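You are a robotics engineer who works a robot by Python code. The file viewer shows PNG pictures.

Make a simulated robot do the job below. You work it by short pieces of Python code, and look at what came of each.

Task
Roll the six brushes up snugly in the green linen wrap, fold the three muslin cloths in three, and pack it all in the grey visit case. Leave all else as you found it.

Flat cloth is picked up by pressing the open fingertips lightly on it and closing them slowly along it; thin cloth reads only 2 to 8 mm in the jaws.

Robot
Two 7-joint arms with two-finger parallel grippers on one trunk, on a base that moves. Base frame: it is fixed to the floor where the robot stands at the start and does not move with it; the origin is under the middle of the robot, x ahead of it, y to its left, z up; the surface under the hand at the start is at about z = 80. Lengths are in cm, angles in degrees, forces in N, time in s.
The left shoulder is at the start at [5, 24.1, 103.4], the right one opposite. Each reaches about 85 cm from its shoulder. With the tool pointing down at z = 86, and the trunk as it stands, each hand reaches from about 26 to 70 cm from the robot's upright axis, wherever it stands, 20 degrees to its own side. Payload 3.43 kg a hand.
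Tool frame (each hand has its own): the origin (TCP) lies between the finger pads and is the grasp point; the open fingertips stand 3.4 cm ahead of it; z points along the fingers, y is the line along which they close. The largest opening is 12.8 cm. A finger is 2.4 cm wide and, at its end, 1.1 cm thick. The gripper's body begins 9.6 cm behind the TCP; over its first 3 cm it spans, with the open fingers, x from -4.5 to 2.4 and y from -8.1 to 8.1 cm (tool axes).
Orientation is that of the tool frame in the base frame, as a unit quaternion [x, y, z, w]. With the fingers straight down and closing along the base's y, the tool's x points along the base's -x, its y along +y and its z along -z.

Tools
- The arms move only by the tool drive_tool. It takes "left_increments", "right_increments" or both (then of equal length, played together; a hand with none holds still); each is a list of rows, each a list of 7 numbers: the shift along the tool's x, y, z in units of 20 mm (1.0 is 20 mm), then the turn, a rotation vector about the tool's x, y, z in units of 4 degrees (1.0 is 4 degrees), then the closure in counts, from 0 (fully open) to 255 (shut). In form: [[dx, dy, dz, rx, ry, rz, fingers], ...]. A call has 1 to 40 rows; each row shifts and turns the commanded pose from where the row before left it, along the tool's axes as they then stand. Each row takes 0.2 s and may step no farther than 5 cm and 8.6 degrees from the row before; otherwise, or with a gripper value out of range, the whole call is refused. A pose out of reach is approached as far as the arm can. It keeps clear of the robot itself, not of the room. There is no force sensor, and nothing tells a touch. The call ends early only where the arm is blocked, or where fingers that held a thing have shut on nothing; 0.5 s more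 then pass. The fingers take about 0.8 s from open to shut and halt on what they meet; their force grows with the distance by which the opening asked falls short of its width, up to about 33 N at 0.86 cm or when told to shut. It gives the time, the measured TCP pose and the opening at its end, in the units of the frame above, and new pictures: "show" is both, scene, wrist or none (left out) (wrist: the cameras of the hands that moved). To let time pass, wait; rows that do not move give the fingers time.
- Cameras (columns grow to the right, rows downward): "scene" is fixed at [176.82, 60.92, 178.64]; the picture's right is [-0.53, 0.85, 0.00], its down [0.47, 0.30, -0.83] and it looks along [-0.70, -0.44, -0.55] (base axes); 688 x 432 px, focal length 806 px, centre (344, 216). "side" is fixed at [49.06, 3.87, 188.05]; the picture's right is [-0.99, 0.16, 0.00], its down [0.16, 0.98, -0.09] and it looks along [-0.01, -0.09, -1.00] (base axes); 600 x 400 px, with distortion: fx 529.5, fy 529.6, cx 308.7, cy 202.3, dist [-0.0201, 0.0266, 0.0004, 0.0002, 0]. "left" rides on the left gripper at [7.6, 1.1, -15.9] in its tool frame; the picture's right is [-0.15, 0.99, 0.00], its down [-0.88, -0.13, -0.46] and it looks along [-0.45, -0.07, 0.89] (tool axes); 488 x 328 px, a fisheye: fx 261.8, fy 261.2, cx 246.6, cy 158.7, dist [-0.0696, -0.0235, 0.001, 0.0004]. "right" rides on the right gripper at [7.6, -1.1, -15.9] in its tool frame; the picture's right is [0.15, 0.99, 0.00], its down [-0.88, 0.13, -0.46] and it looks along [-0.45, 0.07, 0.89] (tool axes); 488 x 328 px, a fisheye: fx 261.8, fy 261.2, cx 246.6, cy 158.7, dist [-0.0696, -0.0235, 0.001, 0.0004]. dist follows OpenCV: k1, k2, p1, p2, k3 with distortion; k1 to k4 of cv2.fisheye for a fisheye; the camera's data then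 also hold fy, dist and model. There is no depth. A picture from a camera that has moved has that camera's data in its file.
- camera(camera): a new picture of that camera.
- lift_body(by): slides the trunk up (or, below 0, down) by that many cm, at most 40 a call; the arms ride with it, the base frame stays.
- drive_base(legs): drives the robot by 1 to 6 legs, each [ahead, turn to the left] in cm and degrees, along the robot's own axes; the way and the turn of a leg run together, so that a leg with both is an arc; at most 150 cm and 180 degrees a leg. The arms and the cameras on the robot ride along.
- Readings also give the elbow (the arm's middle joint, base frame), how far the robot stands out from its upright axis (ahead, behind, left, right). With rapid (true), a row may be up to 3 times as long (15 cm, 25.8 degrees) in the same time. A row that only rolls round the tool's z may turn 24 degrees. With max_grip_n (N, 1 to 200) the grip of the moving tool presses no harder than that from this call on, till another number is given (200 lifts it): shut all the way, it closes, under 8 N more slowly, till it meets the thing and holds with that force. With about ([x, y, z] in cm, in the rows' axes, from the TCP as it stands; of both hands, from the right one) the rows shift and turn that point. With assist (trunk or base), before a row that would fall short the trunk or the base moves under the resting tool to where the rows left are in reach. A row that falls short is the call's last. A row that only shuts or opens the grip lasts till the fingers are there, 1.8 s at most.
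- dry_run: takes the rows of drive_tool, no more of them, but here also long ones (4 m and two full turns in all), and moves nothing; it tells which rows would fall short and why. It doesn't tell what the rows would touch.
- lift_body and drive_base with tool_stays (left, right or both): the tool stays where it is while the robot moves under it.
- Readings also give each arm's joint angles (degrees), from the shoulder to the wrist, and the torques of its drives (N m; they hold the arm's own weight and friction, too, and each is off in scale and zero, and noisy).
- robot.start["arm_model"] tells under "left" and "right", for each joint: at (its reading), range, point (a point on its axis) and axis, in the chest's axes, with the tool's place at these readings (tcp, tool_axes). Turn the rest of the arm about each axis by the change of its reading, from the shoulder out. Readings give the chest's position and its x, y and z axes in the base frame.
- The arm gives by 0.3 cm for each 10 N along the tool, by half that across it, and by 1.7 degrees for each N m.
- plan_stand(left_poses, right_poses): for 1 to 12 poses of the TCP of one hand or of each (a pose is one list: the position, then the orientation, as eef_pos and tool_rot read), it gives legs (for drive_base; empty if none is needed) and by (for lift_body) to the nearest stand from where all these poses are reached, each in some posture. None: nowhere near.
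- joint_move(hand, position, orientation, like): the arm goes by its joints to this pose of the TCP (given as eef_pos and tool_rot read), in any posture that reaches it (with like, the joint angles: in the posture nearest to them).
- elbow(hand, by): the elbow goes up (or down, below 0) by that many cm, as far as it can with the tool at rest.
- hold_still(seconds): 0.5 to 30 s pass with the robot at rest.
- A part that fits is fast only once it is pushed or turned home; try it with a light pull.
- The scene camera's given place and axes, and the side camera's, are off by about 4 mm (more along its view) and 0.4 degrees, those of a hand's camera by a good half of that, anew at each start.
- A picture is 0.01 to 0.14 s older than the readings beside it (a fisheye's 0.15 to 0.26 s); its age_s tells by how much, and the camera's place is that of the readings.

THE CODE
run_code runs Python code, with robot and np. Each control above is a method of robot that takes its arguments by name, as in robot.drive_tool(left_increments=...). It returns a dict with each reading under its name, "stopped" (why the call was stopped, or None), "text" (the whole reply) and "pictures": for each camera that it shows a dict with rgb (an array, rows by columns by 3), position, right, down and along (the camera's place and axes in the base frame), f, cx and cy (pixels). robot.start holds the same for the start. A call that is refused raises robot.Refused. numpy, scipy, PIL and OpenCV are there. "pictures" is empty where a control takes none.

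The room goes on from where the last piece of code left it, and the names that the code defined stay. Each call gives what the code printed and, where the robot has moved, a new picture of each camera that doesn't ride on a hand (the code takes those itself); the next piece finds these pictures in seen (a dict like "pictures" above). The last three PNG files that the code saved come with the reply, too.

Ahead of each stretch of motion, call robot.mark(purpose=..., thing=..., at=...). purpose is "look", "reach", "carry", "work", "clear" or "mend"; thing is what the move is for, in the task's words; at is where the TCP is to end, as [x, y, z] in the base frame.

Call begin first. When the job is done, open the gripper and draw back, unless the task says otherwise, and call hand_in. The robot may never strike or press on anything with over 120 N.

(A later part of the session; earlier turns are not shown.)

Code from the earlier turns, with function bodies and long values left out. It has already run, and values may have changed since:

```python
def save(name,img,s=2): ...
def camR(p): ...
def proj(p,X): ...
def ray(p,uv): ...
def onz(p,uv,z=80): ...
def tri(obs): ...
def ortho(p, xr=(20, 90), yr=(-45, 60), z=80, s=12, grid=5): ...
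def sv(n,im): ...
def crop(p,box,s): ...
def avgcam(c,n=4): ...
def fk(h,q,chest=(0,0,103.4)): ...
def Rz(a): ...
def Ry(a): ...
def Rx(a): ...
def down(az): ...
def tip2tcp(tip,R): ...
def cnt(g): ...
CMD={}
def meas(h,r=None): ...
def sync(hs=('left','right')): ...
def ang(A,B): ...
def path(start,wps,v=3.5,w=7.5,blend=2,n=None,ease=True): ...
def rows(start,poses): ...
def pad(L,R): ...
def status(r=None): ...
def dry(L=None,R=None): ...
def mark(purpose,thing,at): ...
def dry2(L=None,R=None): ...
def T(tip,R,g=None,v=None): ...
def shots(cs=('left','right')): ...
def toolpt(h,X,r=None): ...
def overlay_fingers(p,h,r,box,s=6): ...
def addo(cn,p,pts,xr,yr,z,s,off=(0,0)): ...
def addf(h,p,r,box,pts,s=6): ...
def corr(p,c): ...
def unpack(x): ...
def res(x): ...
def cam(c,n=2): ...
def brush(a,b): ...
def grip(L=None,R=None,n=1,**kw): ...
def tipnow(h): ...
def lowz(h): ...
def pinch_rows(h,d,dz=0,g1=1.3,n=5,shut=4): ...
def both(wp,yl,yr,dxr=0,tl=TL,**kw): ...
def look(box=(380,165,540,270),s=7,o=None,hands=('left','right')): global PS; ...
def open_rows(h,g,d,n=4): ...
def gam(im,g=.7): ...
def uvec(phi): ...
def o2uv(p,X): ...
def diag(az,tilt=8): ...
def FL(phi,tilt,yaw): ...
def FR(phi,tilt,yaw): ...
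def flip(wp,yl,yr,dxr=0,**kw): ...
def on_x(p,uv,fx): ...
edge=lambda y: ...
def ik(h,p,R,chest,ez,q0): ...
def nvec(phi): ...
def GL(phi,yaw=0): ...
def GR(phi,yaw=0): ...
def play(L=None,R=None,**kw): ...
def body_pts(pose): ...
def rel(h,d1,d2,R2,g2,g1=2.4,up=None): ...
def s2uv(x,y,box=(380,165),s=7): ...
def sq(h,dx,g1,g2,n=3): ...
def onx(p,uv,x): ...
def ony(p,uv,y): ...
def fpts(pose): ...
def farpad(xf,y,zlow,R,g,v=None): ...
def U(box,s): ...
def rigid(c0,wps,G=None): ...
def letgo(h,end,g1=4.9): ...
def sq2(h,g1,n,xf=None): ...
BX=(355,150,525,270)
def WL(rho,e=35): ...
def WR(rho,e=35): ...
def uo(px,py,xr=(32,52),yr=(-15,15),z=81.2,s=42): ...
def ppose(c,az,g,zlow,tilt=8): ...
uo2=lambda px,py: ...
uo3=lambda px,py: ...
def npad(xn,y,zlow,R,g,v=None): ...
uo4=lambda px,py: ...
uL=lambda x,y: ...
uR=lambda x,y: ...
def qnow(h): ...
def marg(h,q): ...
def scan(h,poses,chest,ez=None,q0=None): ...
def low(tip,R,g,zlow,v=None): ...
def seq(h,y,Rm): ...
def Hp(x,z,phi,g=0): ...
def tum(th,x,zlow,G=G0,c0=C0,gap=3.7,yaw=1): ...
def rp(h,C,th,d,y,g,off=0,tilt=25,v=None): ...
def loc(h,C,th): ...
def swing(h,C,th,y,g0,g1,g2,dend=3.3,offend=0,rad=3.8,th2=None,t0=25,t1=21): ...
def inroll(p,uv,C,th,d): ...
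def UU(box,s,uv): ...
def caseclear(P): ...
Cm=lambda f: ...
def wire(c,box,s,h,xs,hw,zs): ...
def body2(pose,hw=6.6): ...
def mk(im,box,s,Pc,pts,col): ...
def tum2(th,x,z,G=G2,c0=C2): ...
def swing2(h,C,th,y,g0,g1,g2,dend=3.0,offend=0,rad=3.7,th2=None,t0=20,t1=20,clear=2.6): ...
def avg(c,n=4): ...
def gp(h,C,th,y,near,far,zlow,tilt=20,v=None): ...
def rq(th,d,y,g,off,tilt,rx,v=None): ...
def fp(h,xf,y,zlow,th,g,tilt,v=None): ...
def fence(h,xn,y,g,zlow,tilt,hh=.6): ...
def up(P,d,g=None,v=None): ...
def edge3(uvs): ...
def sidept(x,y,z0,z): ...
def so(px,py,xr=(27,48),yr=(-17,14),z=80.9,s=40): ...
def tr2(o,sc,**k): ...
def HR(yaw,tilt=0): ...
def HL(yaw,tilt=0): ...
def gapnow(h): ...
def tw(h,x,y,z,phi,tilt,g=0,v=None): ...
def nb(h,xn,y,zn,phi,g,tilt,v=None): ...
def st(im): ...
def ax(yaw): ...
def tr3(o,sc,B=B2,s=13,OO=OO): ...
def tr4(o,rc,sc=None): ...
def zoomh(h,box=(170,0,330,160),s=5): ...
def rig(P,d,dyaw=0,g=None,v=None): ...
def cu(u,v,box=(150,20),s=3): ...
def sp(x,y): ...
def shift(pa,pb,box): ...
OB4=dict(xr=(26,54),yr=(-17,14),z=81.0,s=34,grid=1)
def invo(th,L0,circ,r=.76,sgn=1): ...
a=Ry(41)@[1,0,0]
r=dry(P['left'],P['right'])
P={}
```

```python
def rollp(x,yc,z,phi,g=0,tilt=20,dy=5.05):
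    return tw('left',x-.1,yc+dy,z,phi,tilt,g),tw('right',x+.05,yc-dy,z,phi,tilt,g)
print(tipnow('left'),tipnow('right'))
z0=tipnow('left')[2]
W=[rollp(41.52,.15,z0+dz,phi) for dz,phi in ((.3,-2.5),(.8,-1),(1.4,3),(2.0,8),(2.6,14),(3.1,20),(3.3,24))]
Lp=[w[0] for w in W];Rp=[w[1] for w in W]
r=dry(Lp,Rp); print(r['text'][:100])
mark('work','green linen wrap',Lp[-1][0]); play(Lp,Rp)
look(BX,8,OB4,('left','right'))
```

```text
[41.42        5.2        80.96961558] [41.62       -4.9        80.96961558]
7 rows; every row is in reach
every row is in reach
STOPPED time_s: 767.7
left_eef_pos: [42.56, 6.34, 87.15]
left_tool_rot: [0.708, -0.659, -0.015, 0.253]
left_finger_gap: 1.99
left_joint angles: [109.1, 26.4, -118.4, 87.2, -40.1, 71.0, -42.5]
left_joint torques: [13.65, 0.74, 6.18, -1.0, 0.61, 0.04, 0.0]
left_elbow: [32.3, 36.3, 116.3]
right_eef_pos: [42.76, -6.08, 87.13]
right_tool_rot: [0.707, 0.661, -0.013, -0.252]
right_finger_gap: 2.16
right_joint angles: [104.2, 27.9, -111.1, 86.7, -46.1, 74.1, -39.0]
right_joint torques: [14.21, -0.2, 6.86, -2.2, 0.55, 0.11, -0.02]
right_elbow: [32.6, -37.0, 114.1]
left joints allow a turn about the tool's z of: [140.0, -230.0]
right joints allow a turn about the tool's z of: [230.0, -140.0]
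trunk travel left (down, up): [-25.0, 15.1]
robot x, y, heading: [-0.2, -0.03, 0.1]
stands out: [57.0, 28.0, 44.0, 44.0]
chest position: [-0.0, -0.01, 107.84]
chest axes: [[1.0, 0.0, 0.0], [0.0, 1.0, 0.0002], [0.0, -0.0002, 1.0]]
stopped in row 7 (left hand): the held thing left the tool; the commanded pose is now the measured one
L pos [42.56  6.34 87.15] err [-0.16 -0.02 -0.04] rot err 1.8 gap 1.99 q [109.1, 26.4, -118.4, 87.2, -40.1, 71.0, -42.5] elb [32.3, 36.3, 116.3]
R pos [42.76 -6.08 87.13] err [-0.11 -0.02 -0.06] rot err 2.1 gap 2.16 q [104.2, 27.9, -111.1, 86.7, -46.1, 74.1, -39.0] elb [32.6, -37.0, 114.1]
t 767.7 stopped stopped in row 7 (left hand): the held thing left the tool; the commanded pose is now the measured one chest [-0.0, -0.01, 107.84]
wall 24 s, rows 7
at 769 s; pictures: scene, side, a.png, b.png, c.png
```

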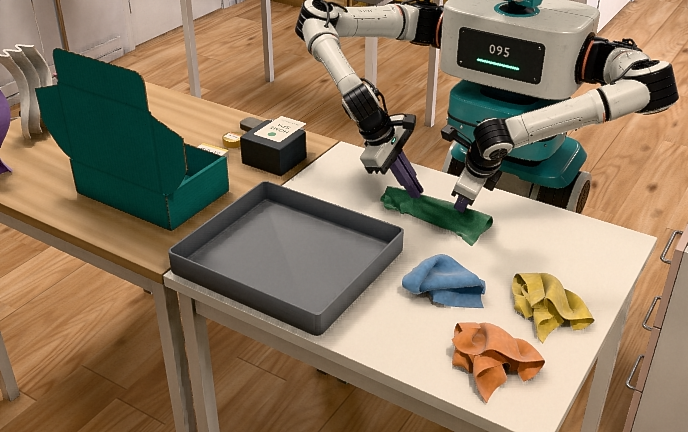

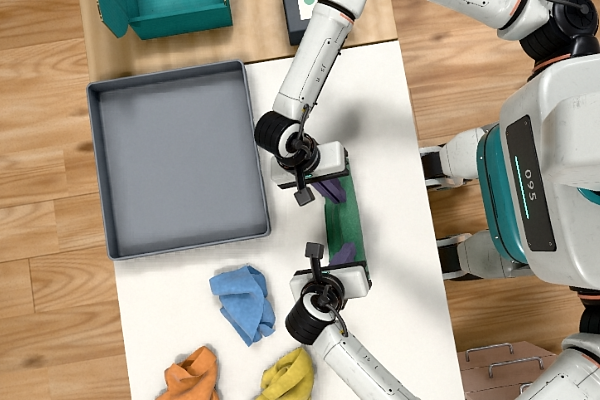

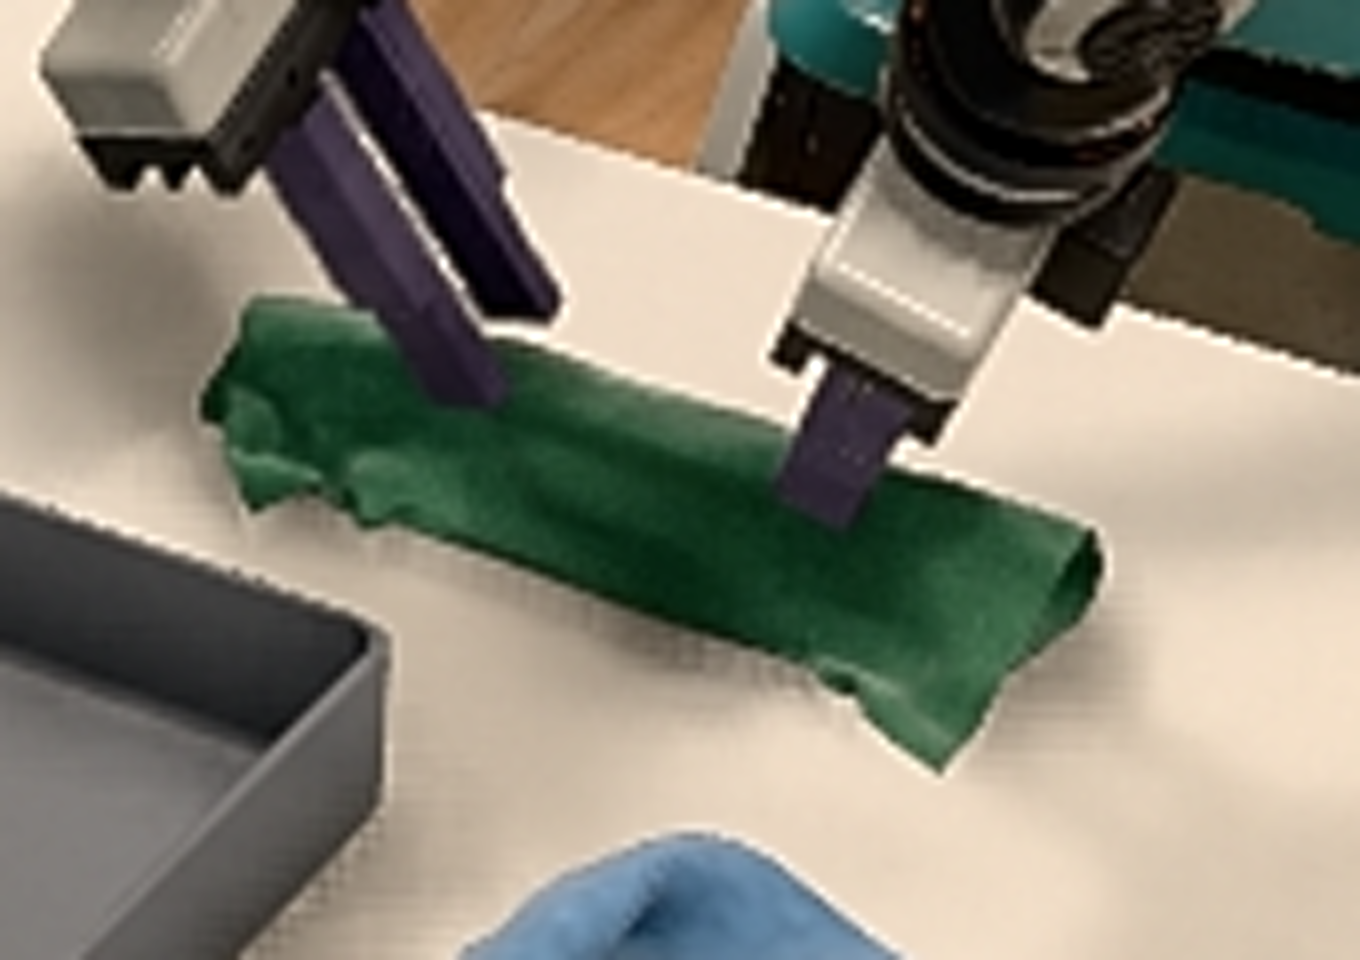

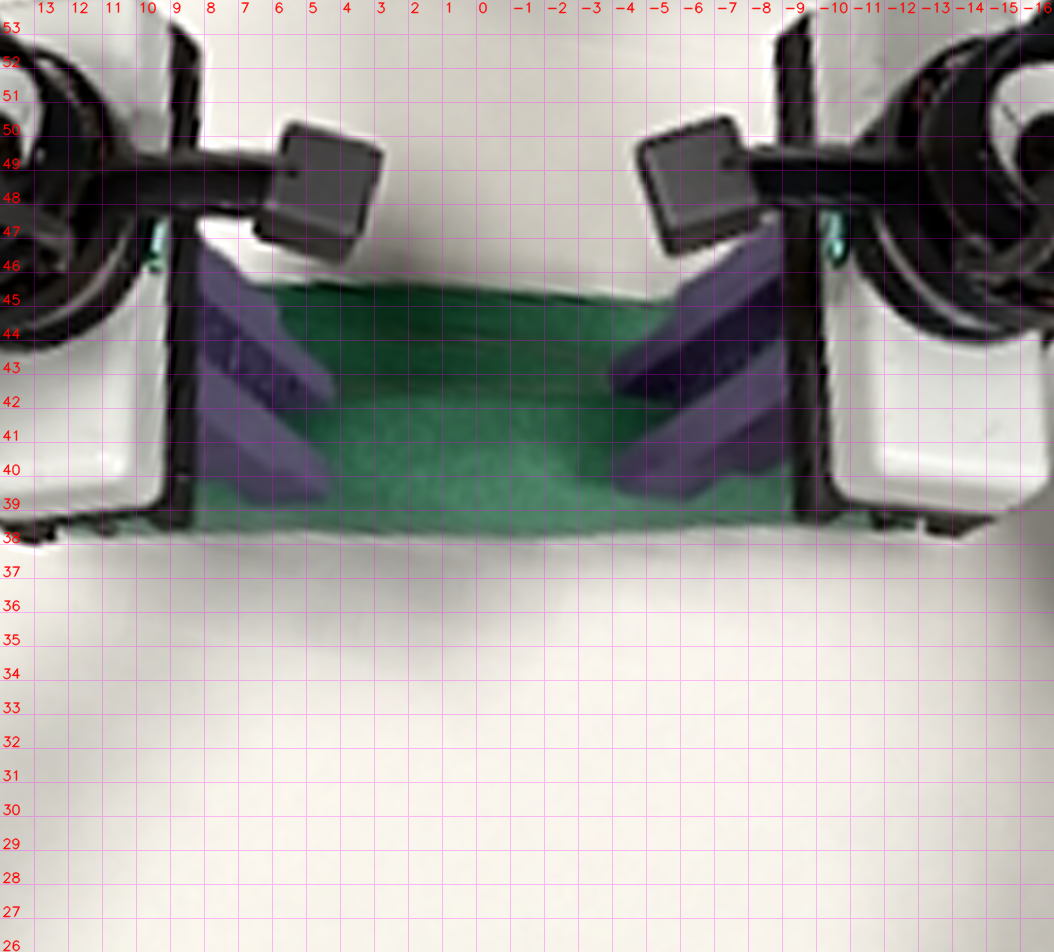

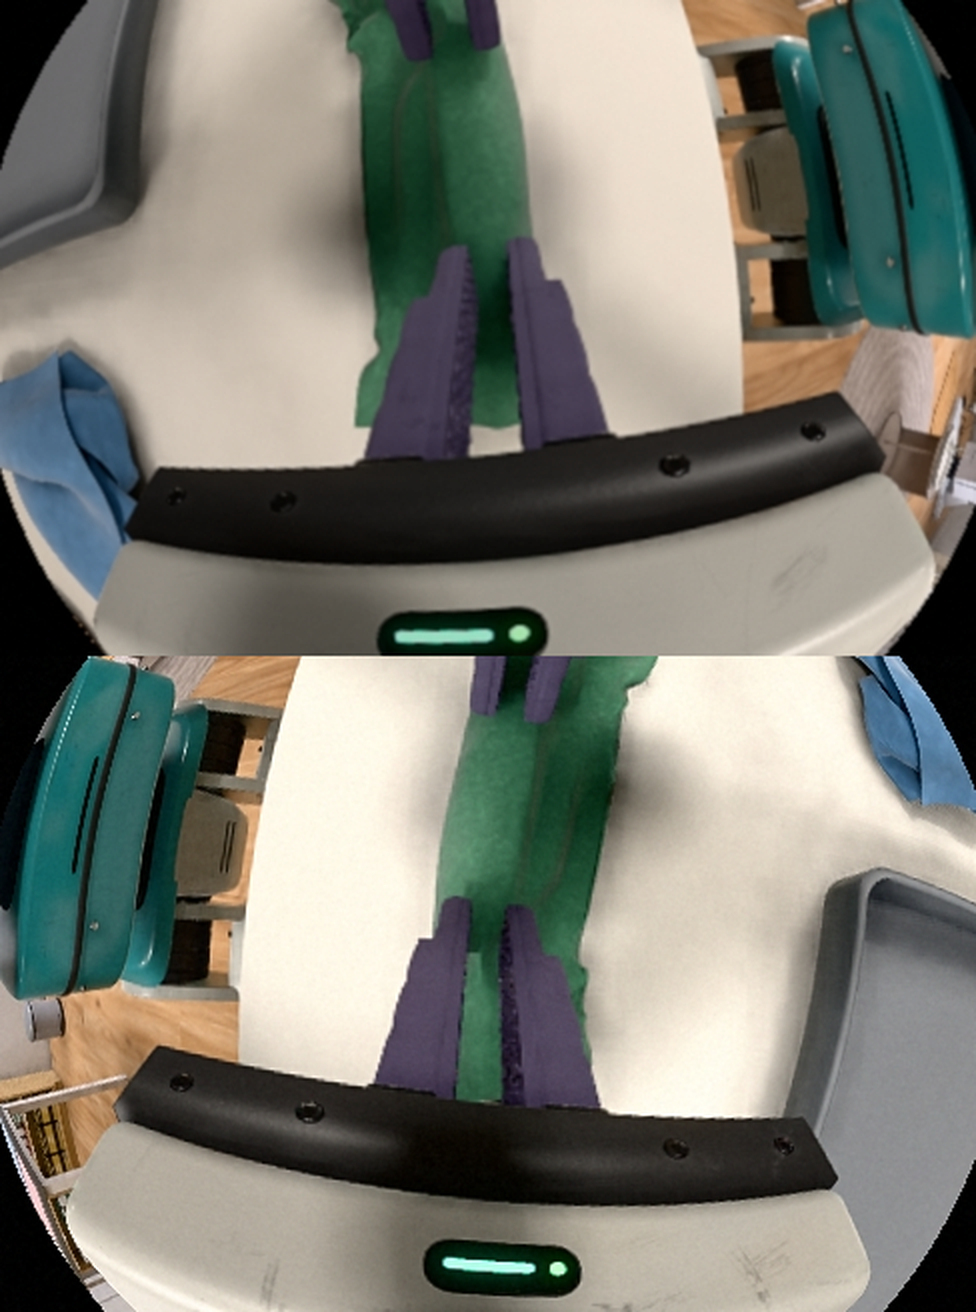

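```python
psn=avg('scene',6); pl=avg('left',4); pr=avg('right',4)
sv('a.png',gam(np.asarray(crop(psn,(455,195,505,250),18)),.55))
sv('b.png',gam(np.asarray(crop(psn,(372,178,432,228),18)),.55))
sv('c.png',np.hstack([gam(np.asarray(crop(pl,(150,0,310,230),4)),.7),gam(np.asarray(crop(pr,(190,0,350,230),4)),.7)]))
for uv in ((1092,530),(1103,570),(1085,598),(1040,630),(1000,690),(975,740),(942,772),(1050,590)): print('L end',uv,np.round(ony(psn,UU(BX,8,uv),11.9),2))
for uv in ((250,298),(240,340),(215,380),(203,410),(222,425),(235,460),(255,510)): print('R end',uv,np.round(ony(psn,UU(BX,8,uv),-12.2),2))
for uv in ((430,520),(560,580),(700,630),(810,668)): print('edge',np.round(onz(psn,UU(BX,8,uv),80.2),2))
```

```text
L end (1092, 530) [39.11 11.9  82.9 ]
L end (1103, 570) [37.84 11.9  80.89]
L end (1085, 598) [38.99 11.9  80.63]
L end (1040, 630) [42.17 11.9  81.44]
L end (1000, 690) [44.64 11.9  80.96]
L end (975, 740) [46.05 11.9  80.2 ]
L end (942, 772) [48.18 11.9  80.47]
L end (1050, 590) [41.78 11.9  82.5 ]
R end (250, 298) [ 42.29 -12.2   83.91]
R end (240, 340) [ 42.78 -12.2   82.78]
R end (215, 380) [ 44.16 -12.2   82.2 ]
R end (203, 410) [ 44.79 -12.2   81.55]
R end (222, 425) [ 43.66 -12.2   80.43]
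R end (235, 460) [ 42.82 -12.2   78.79]
R end (255, 510) [ 41.51 -12.2   76.36]
edge [44.48 -5.13 80.2 ]
edge [45.19 -0.74 80.2 ]
edge [45.32  3.54 80.2 ]
edge [45.36  6.81 80.2 ]
at 769 s; pictures: a.png, b.png, c.png
```

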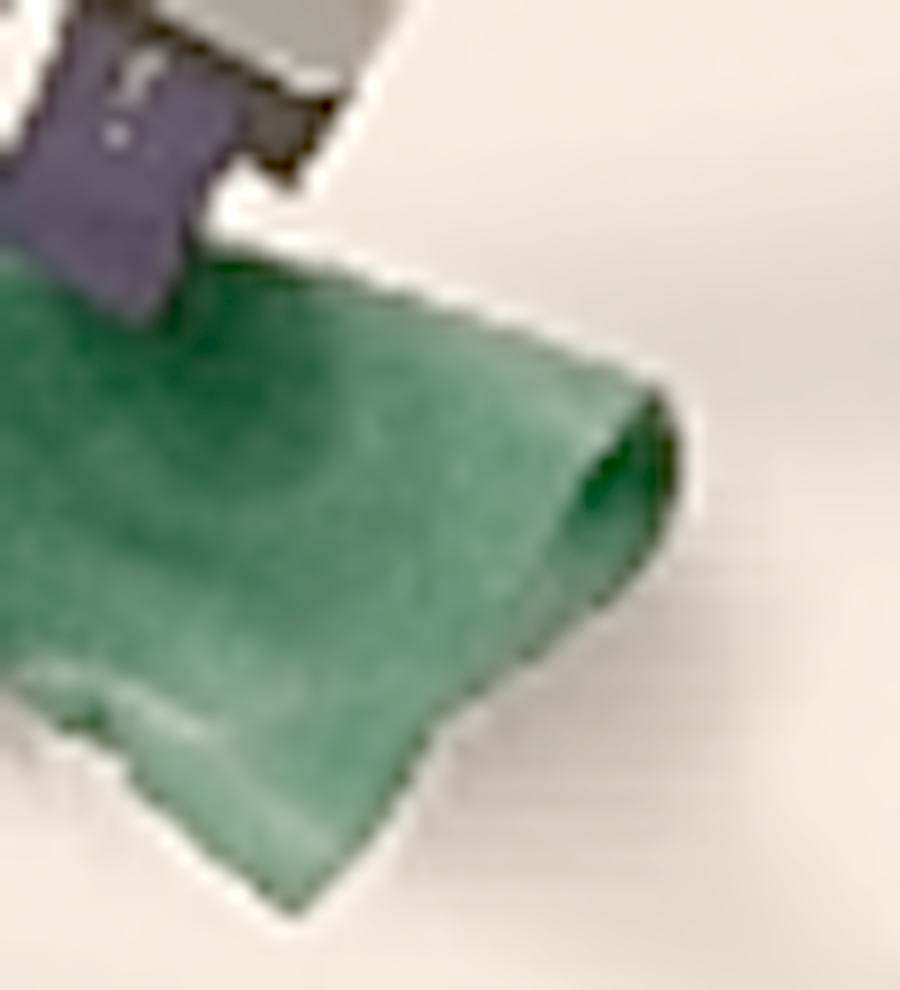

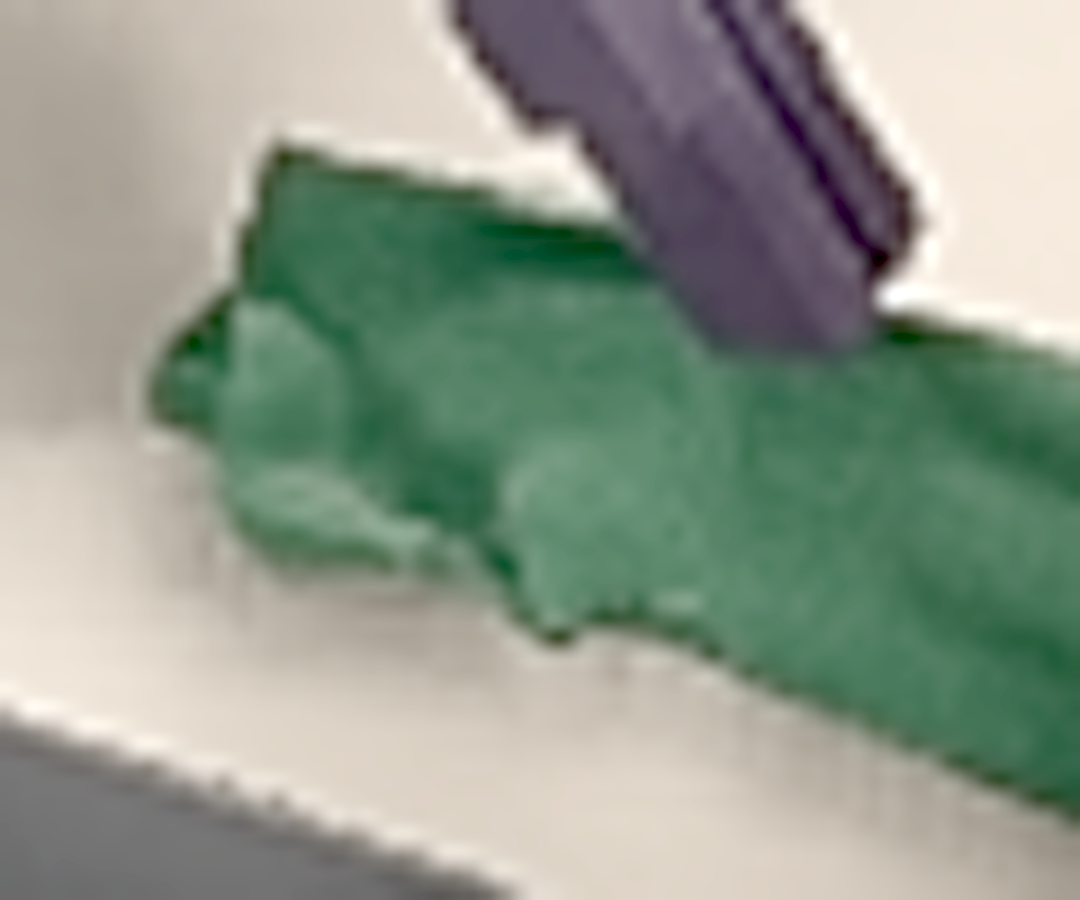

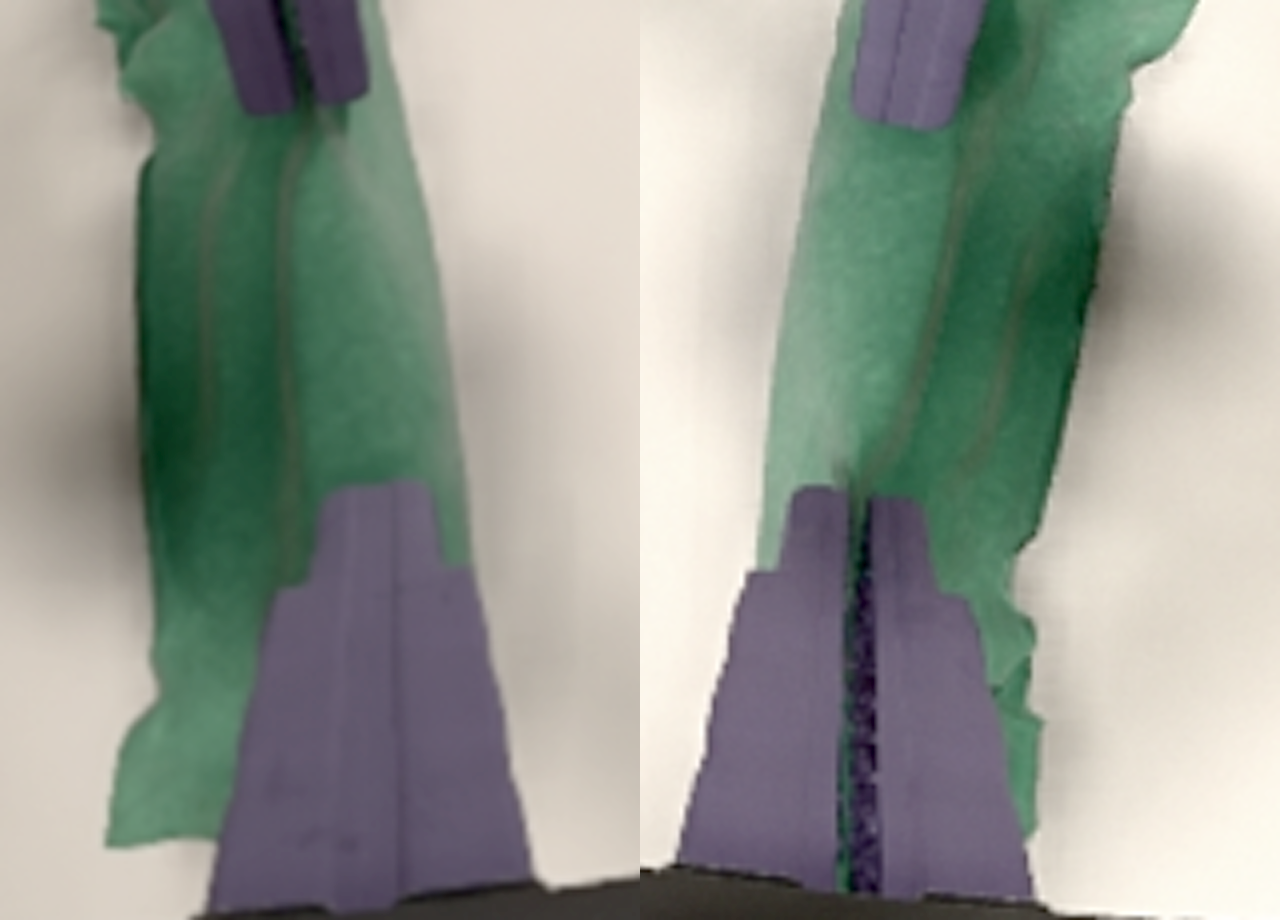

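```python
ST=robot.hold_still(seconds=0.5); status()
print([(h,np.round(tipnow(h),2),CMD[h][2]) for h in('left','right')])
look(BX,8,OB4,('left','right'))
```

```text
L pos [42.55  6.35 87.14] err [-0.01  0.01 -0.01] rot err 0.0 gap 0.0 q [109.1, 26.4, -118.4, 87.1, -40.1, 71.0, -42.4] elb [32.3, 36.3, 116.3]
R pos [42.75 -6.06 87.15] err [-0.01  0.02  0.02] rot err 0.2 gap 0.15 q [104.2, 27.9, -111.0, 86.6, -46.0, 74.2, -39.0] elb [32.6, -36.9, 114.1]
t 769.5 stopped None chest [-0.0, 0.0, 107.84]
[('left', array([41.35,  5.19, 84.19]), 0), ('right', array([41.57, -4.93, 84.16]), 0)]
at 770 s; pictures: scene, side, a.png, b.png, c.png
```

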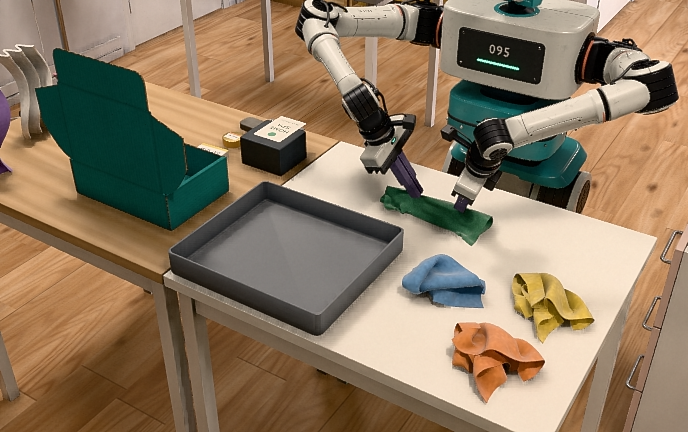

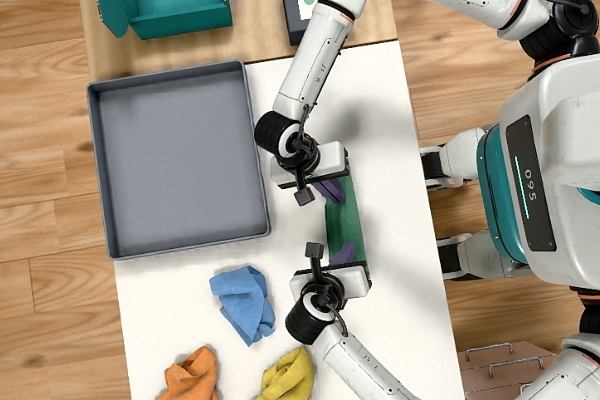

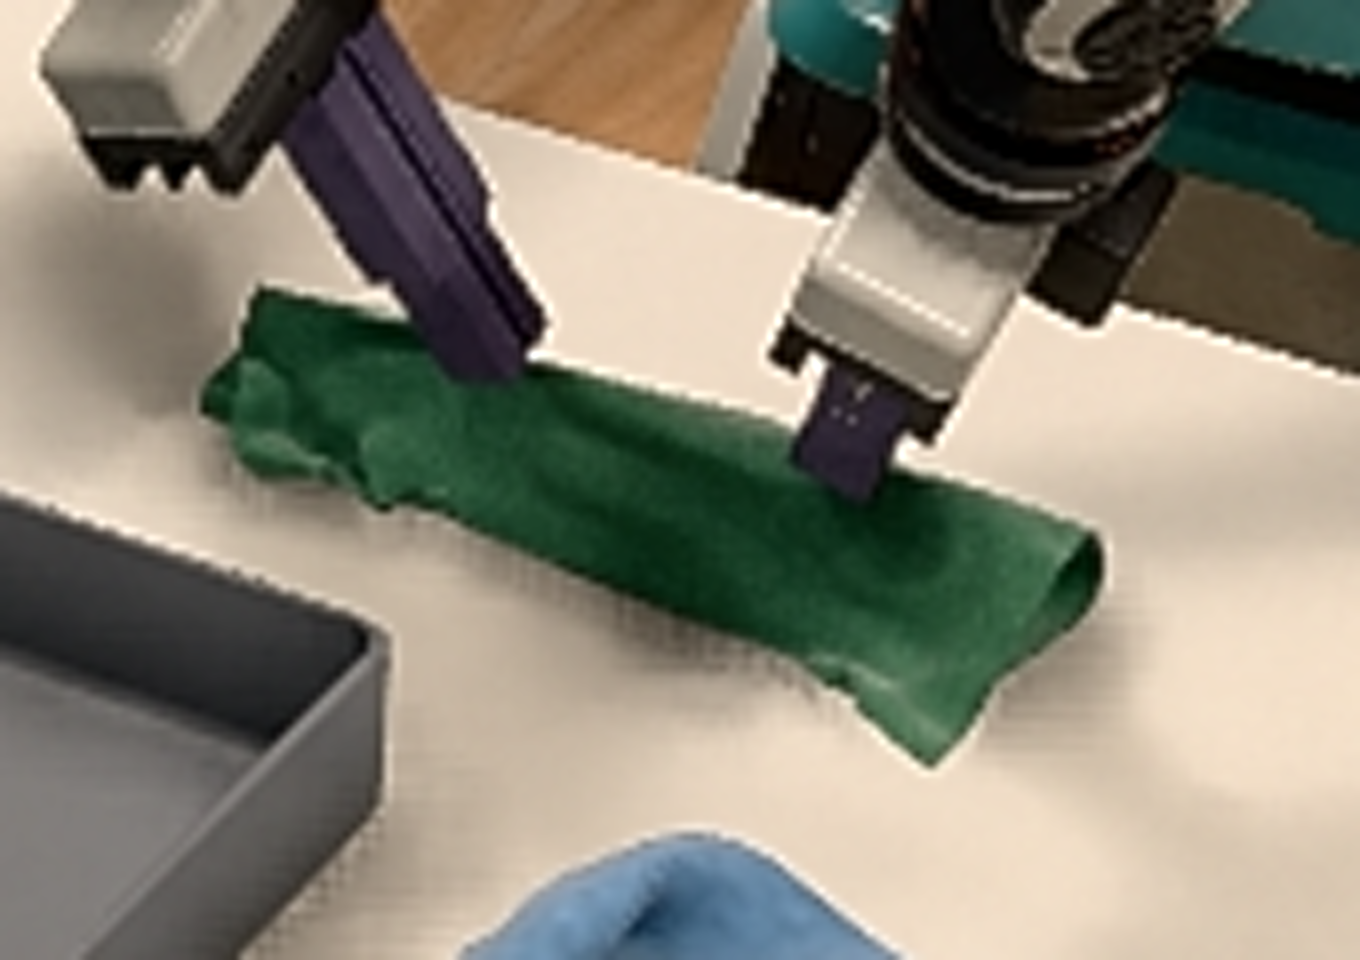

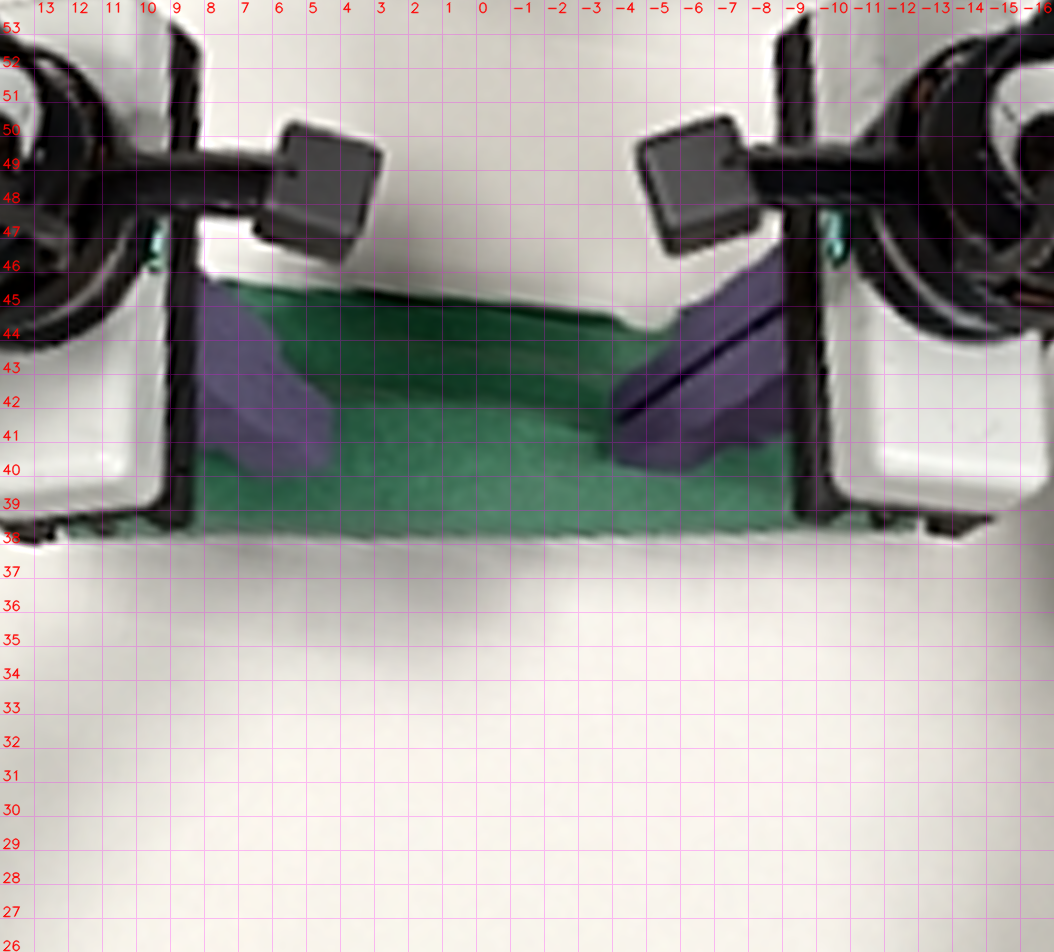

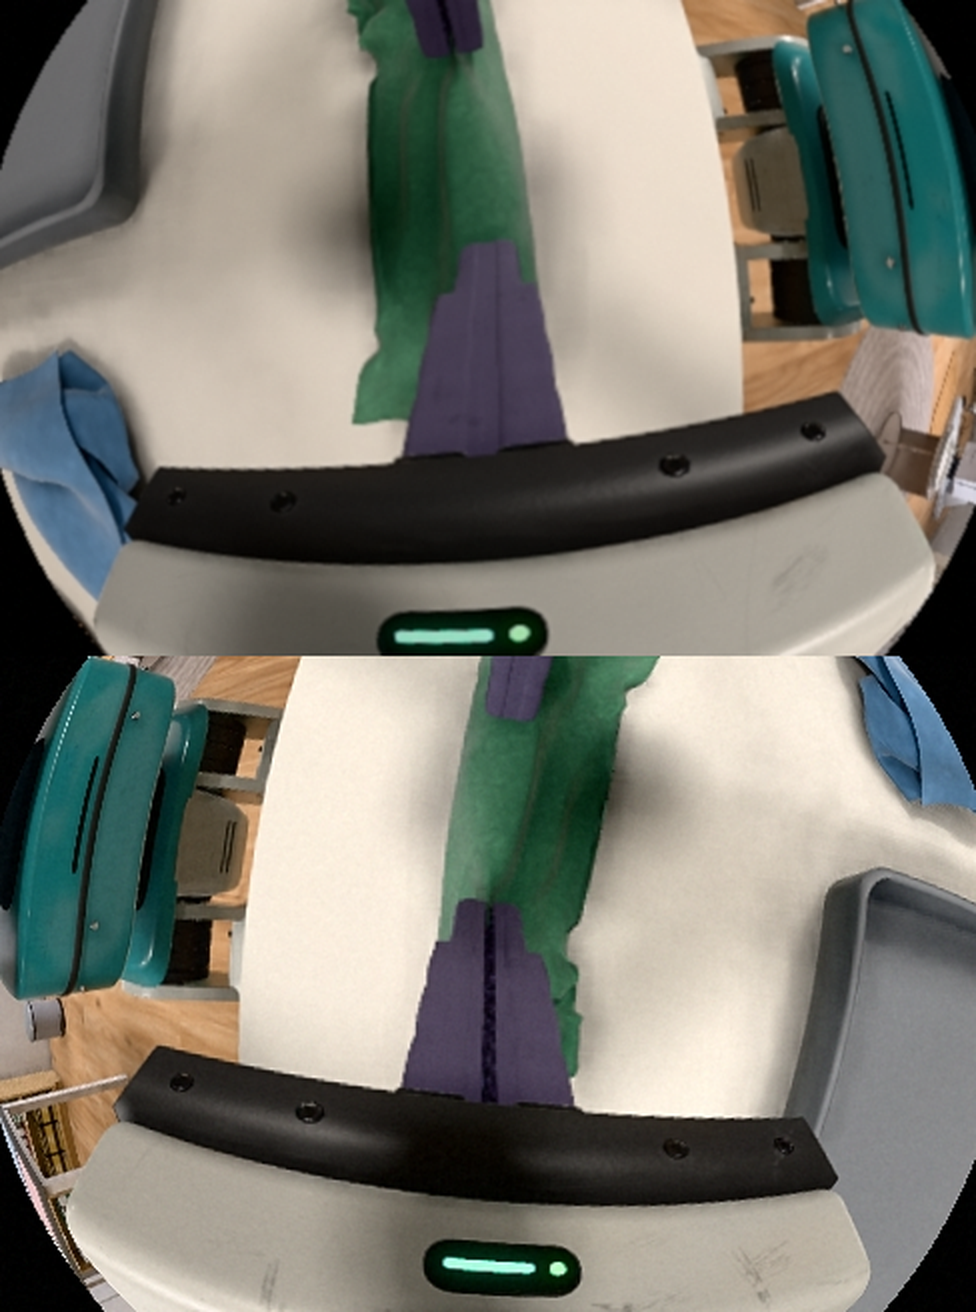

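```python
P={}
for h,F,y in (('left',FL,5.2),('right',FR,-4.9)):
    C0=CMD[h]; t0=tipnow(h)
    p=[up(C0,(0.1,0,.1),1.5),up(C0,(0.2,0,.5),3.0)]
    p+=path(p[-1],[T((41.9,y,85.0),F(10,20,0),6.5,1.0),low((42.0,y),F(0,20,0),8.6,82.5,1.2),low((42.0,y),F(0,20,0),8.6,80.6,1.0),low((42.0,y),F(0,20,0),8.6,80.25,.4)],blend=1.2,n=8)
    P[h]=p
for a_,b in zip(P['left'],P['right']): print(np.round(a_[0]+3.4*a_[1][:,2],2),round(a_[2],1),round(fpts(a_)[:,2].min(),2))
r=dry(P['left'],P['right']); print(r['text'][:100])
mark('mend','green linen wrap',P['left'][-1][0]); play(P['left'],P['right'],max_grip_n=12)
look(BX,8,OB4,('left','right'))
```

```text
[41.45  5.19 84.29] 1.5 83.21
[41.55  5.19 84.69] 3.0 83.33
[41.63  5.19 84.75] 3.8 83.37
[41.82  5.2  84.89] 5.7 83.62
[41.93  5.2  84.34] 7.1 83.37
[41.98  5.2  83.27] 8.2 82.68
[42.   5.2 82.3] 8.6 81.89
[42.   5.2 81.4] 8.6 80.99
[42.    5.2  80.81] 8.6 80.4
[42.    5.2  80.66] 8.6 80.25
10 rows; every row is in reach
every row is in reach
L pos [42.02  6.36 83.85] err [ 0.02 -0.   -0.01] rot err 0.2 gap 8.61 q [117.3, 30.6, -126.9, 109.9, -62.7, 44.6, -28.8] elb [30.0, 38.5, 119.4]
R pos [41.99 -6.03 83.8 ] err [-0.01  0.03 -0.06] rot err 0.3 gap 8.59 q [110.7, 33.8, -118.7, 109.9, -69.8, 50.2, -25.1] elb [30.4, -39.9, 116.4]
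t 772.0 stopped None chest [-0.0, 0.0, 107.81]
wall 16 s, rows 10
at 772 s; pictures: scene, side, a.png, b.png, c.png
```

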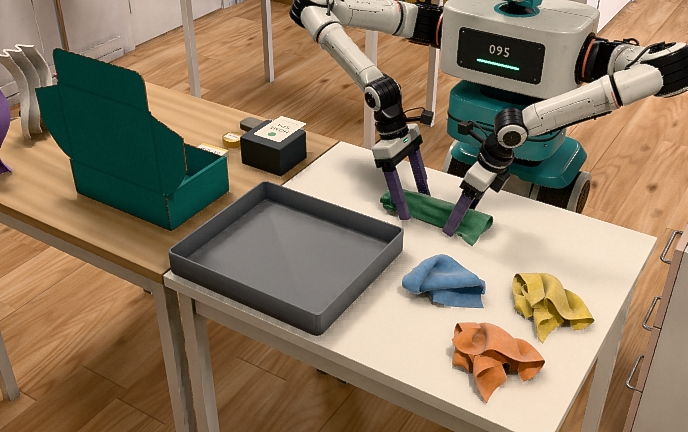

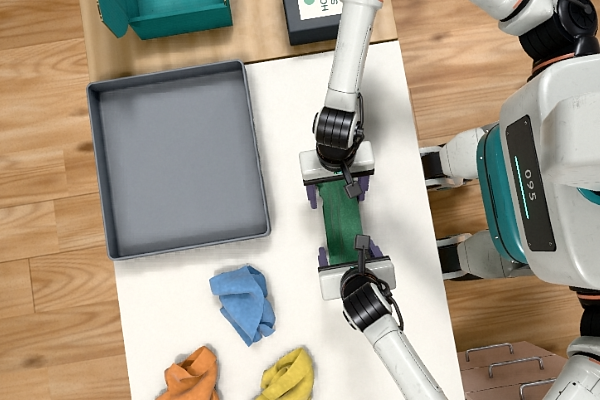

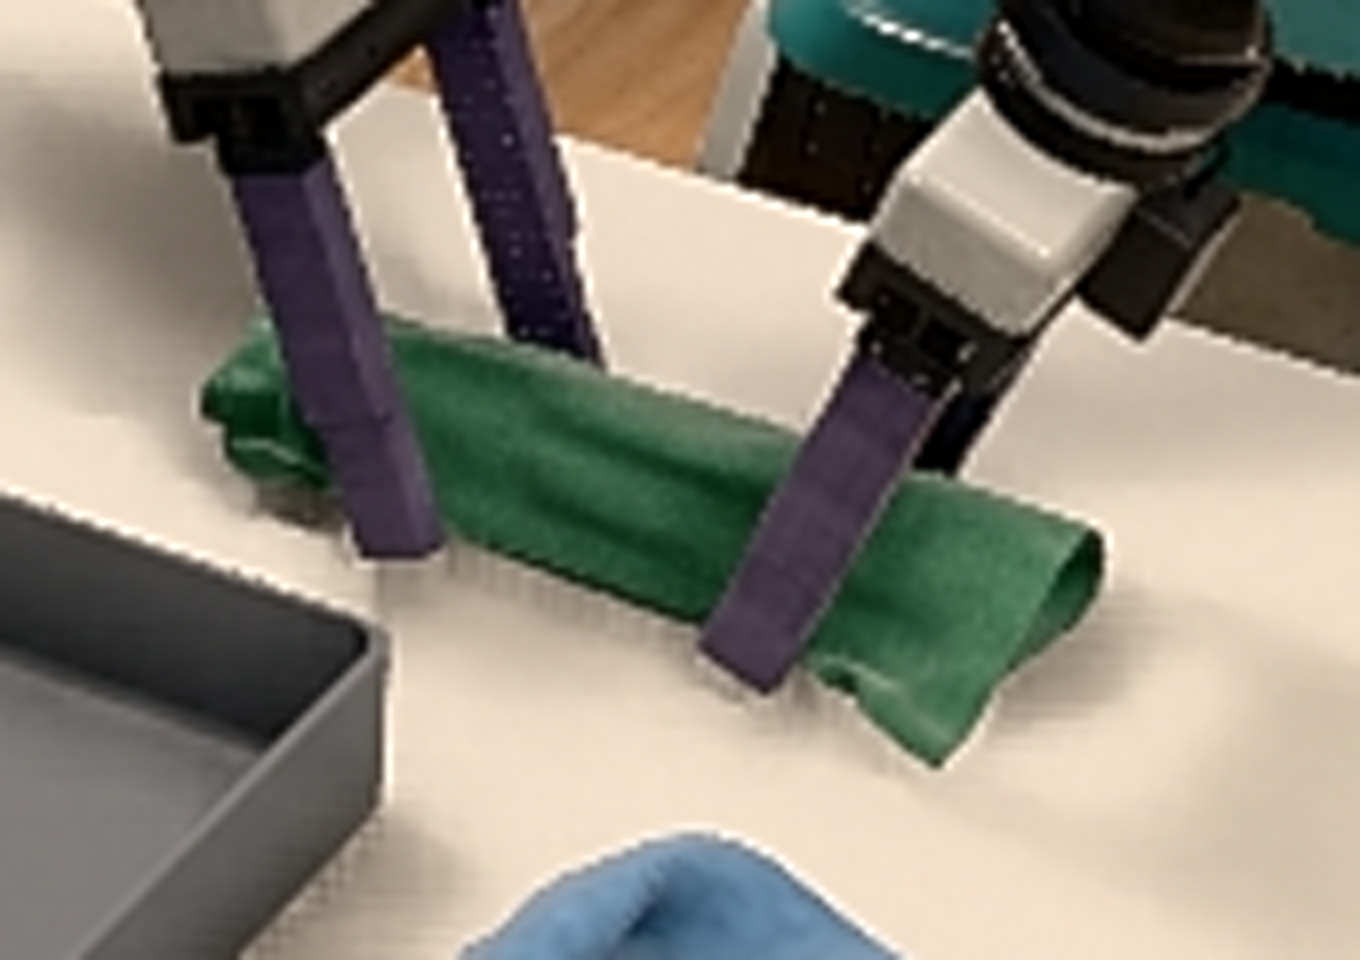

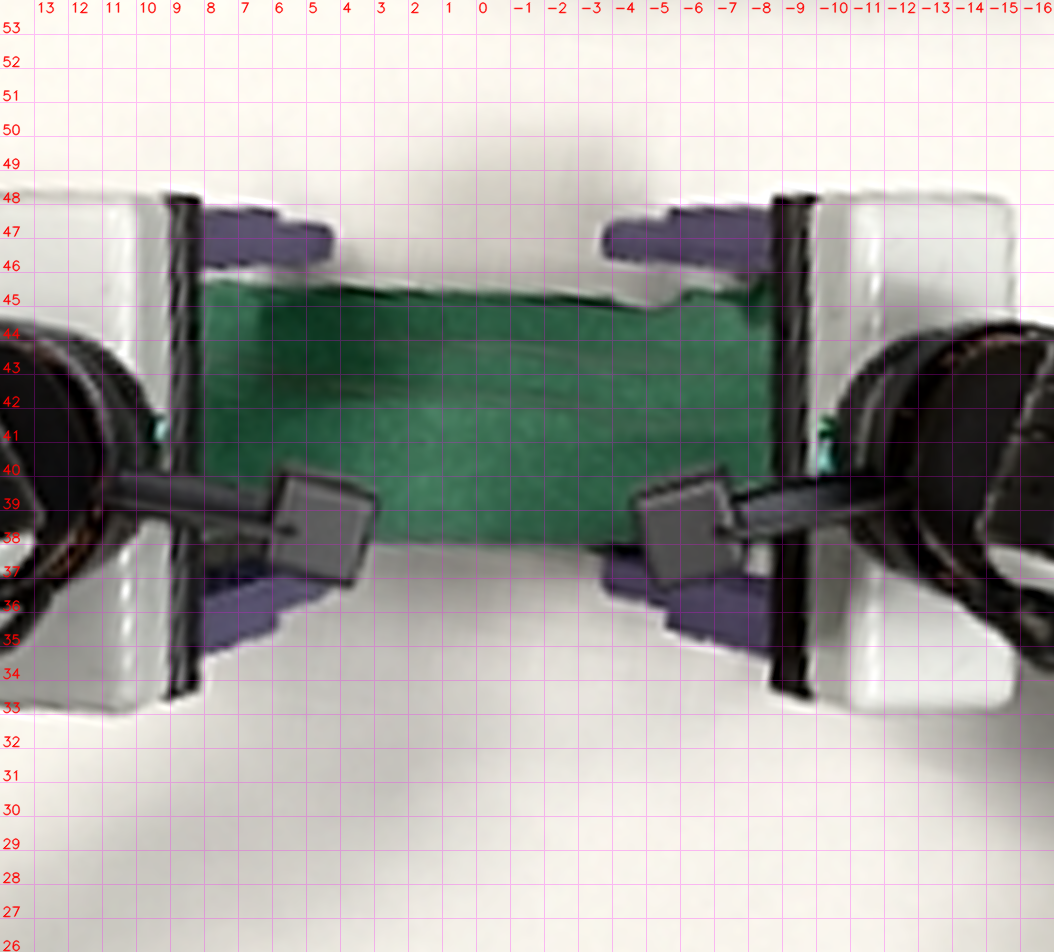

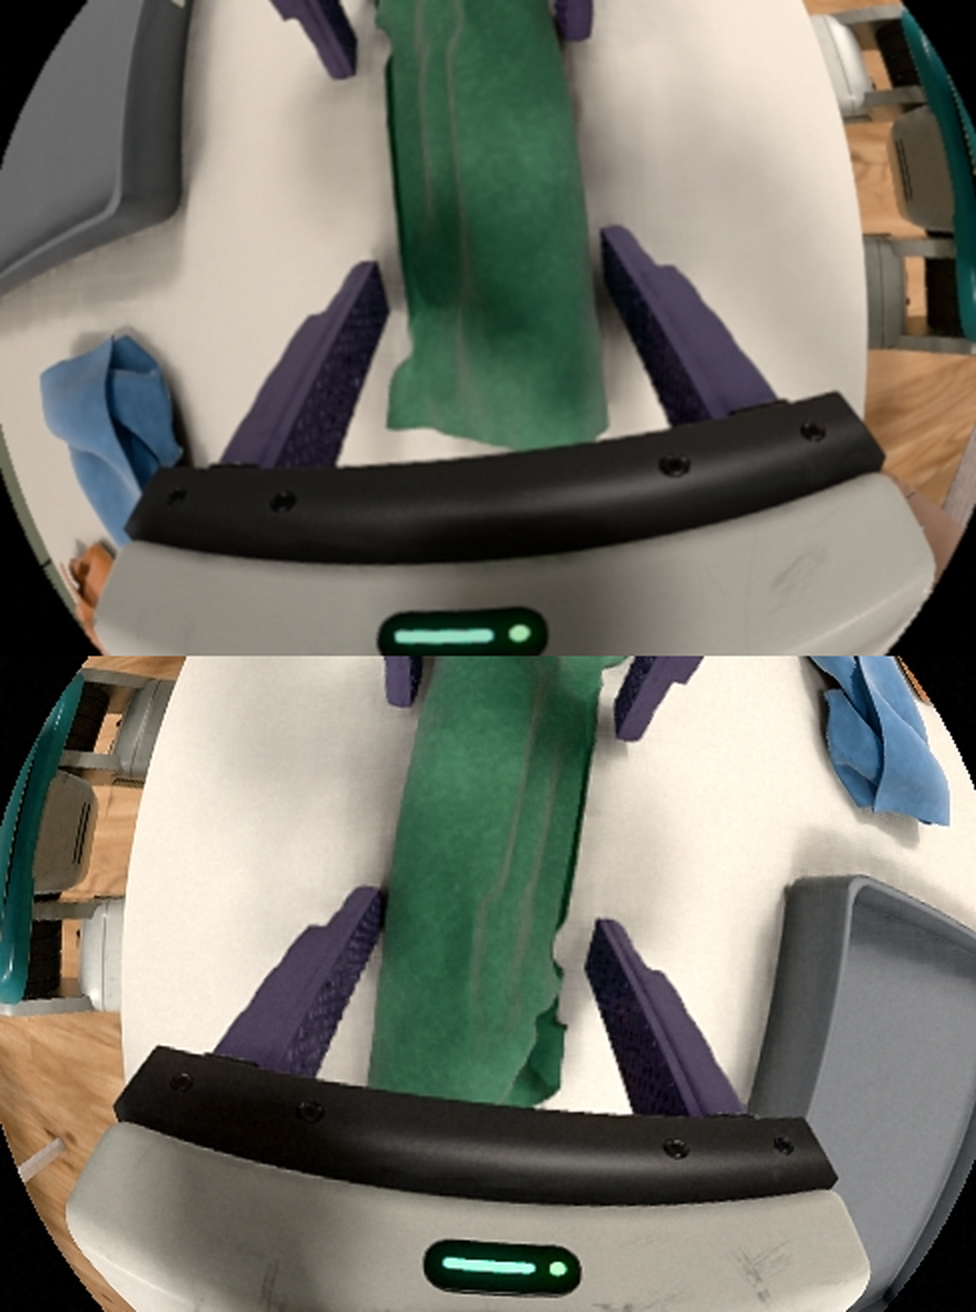

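```python
P={}
for h,F,y,z in (('left',FL,5.2,80.16),('right',FR,-4.9,80.2)):
    Rm=F(0,20,0); P[h]=[]
    for xn,xf in ((37.8,45.7),(37.9,45.1),(38.05,44.5),(38.2,44.0),(38.35,43.5),(38.5,43.1),(38.6,42.8)):
        P[h].append(low(((xn+xf)/2,y),Rm,xf-xn,z))
    p=P[h][-1]; P[h]+=[(p[0],p[1],0)]*2
mark('work','green linen wrap',P['left'][-1][0]); play(P['left'],P['right'],max_grip_n=12)
look(BX,8,OB4,('left','right'))
```

```text
L pos [40.72  6.38 83.8 ] err [0.02 0.02 0.03] rot err 0.2 gap 3.91 q [118.3, 31.1, -127.6, 112.9, -64.3, 43.4, -26.4] elb [29.7, 38.8, 119.7]
R pos [40.63 -6.03 83.81] err [-0.07  0.03  0.  ] rot err 0.3 gap 3.95 q [111.5, 34.5, -119.2, 113.1, -71.4, 49.3, -22.2] elb [30.0, -40.3, 116.6]
t 776.4 stopped None chest [-0.0, 0.0, 107.81]
wall 53 s, rows 9
at 777 s; pictures: scene, side, a.png, b.png, c.png
```

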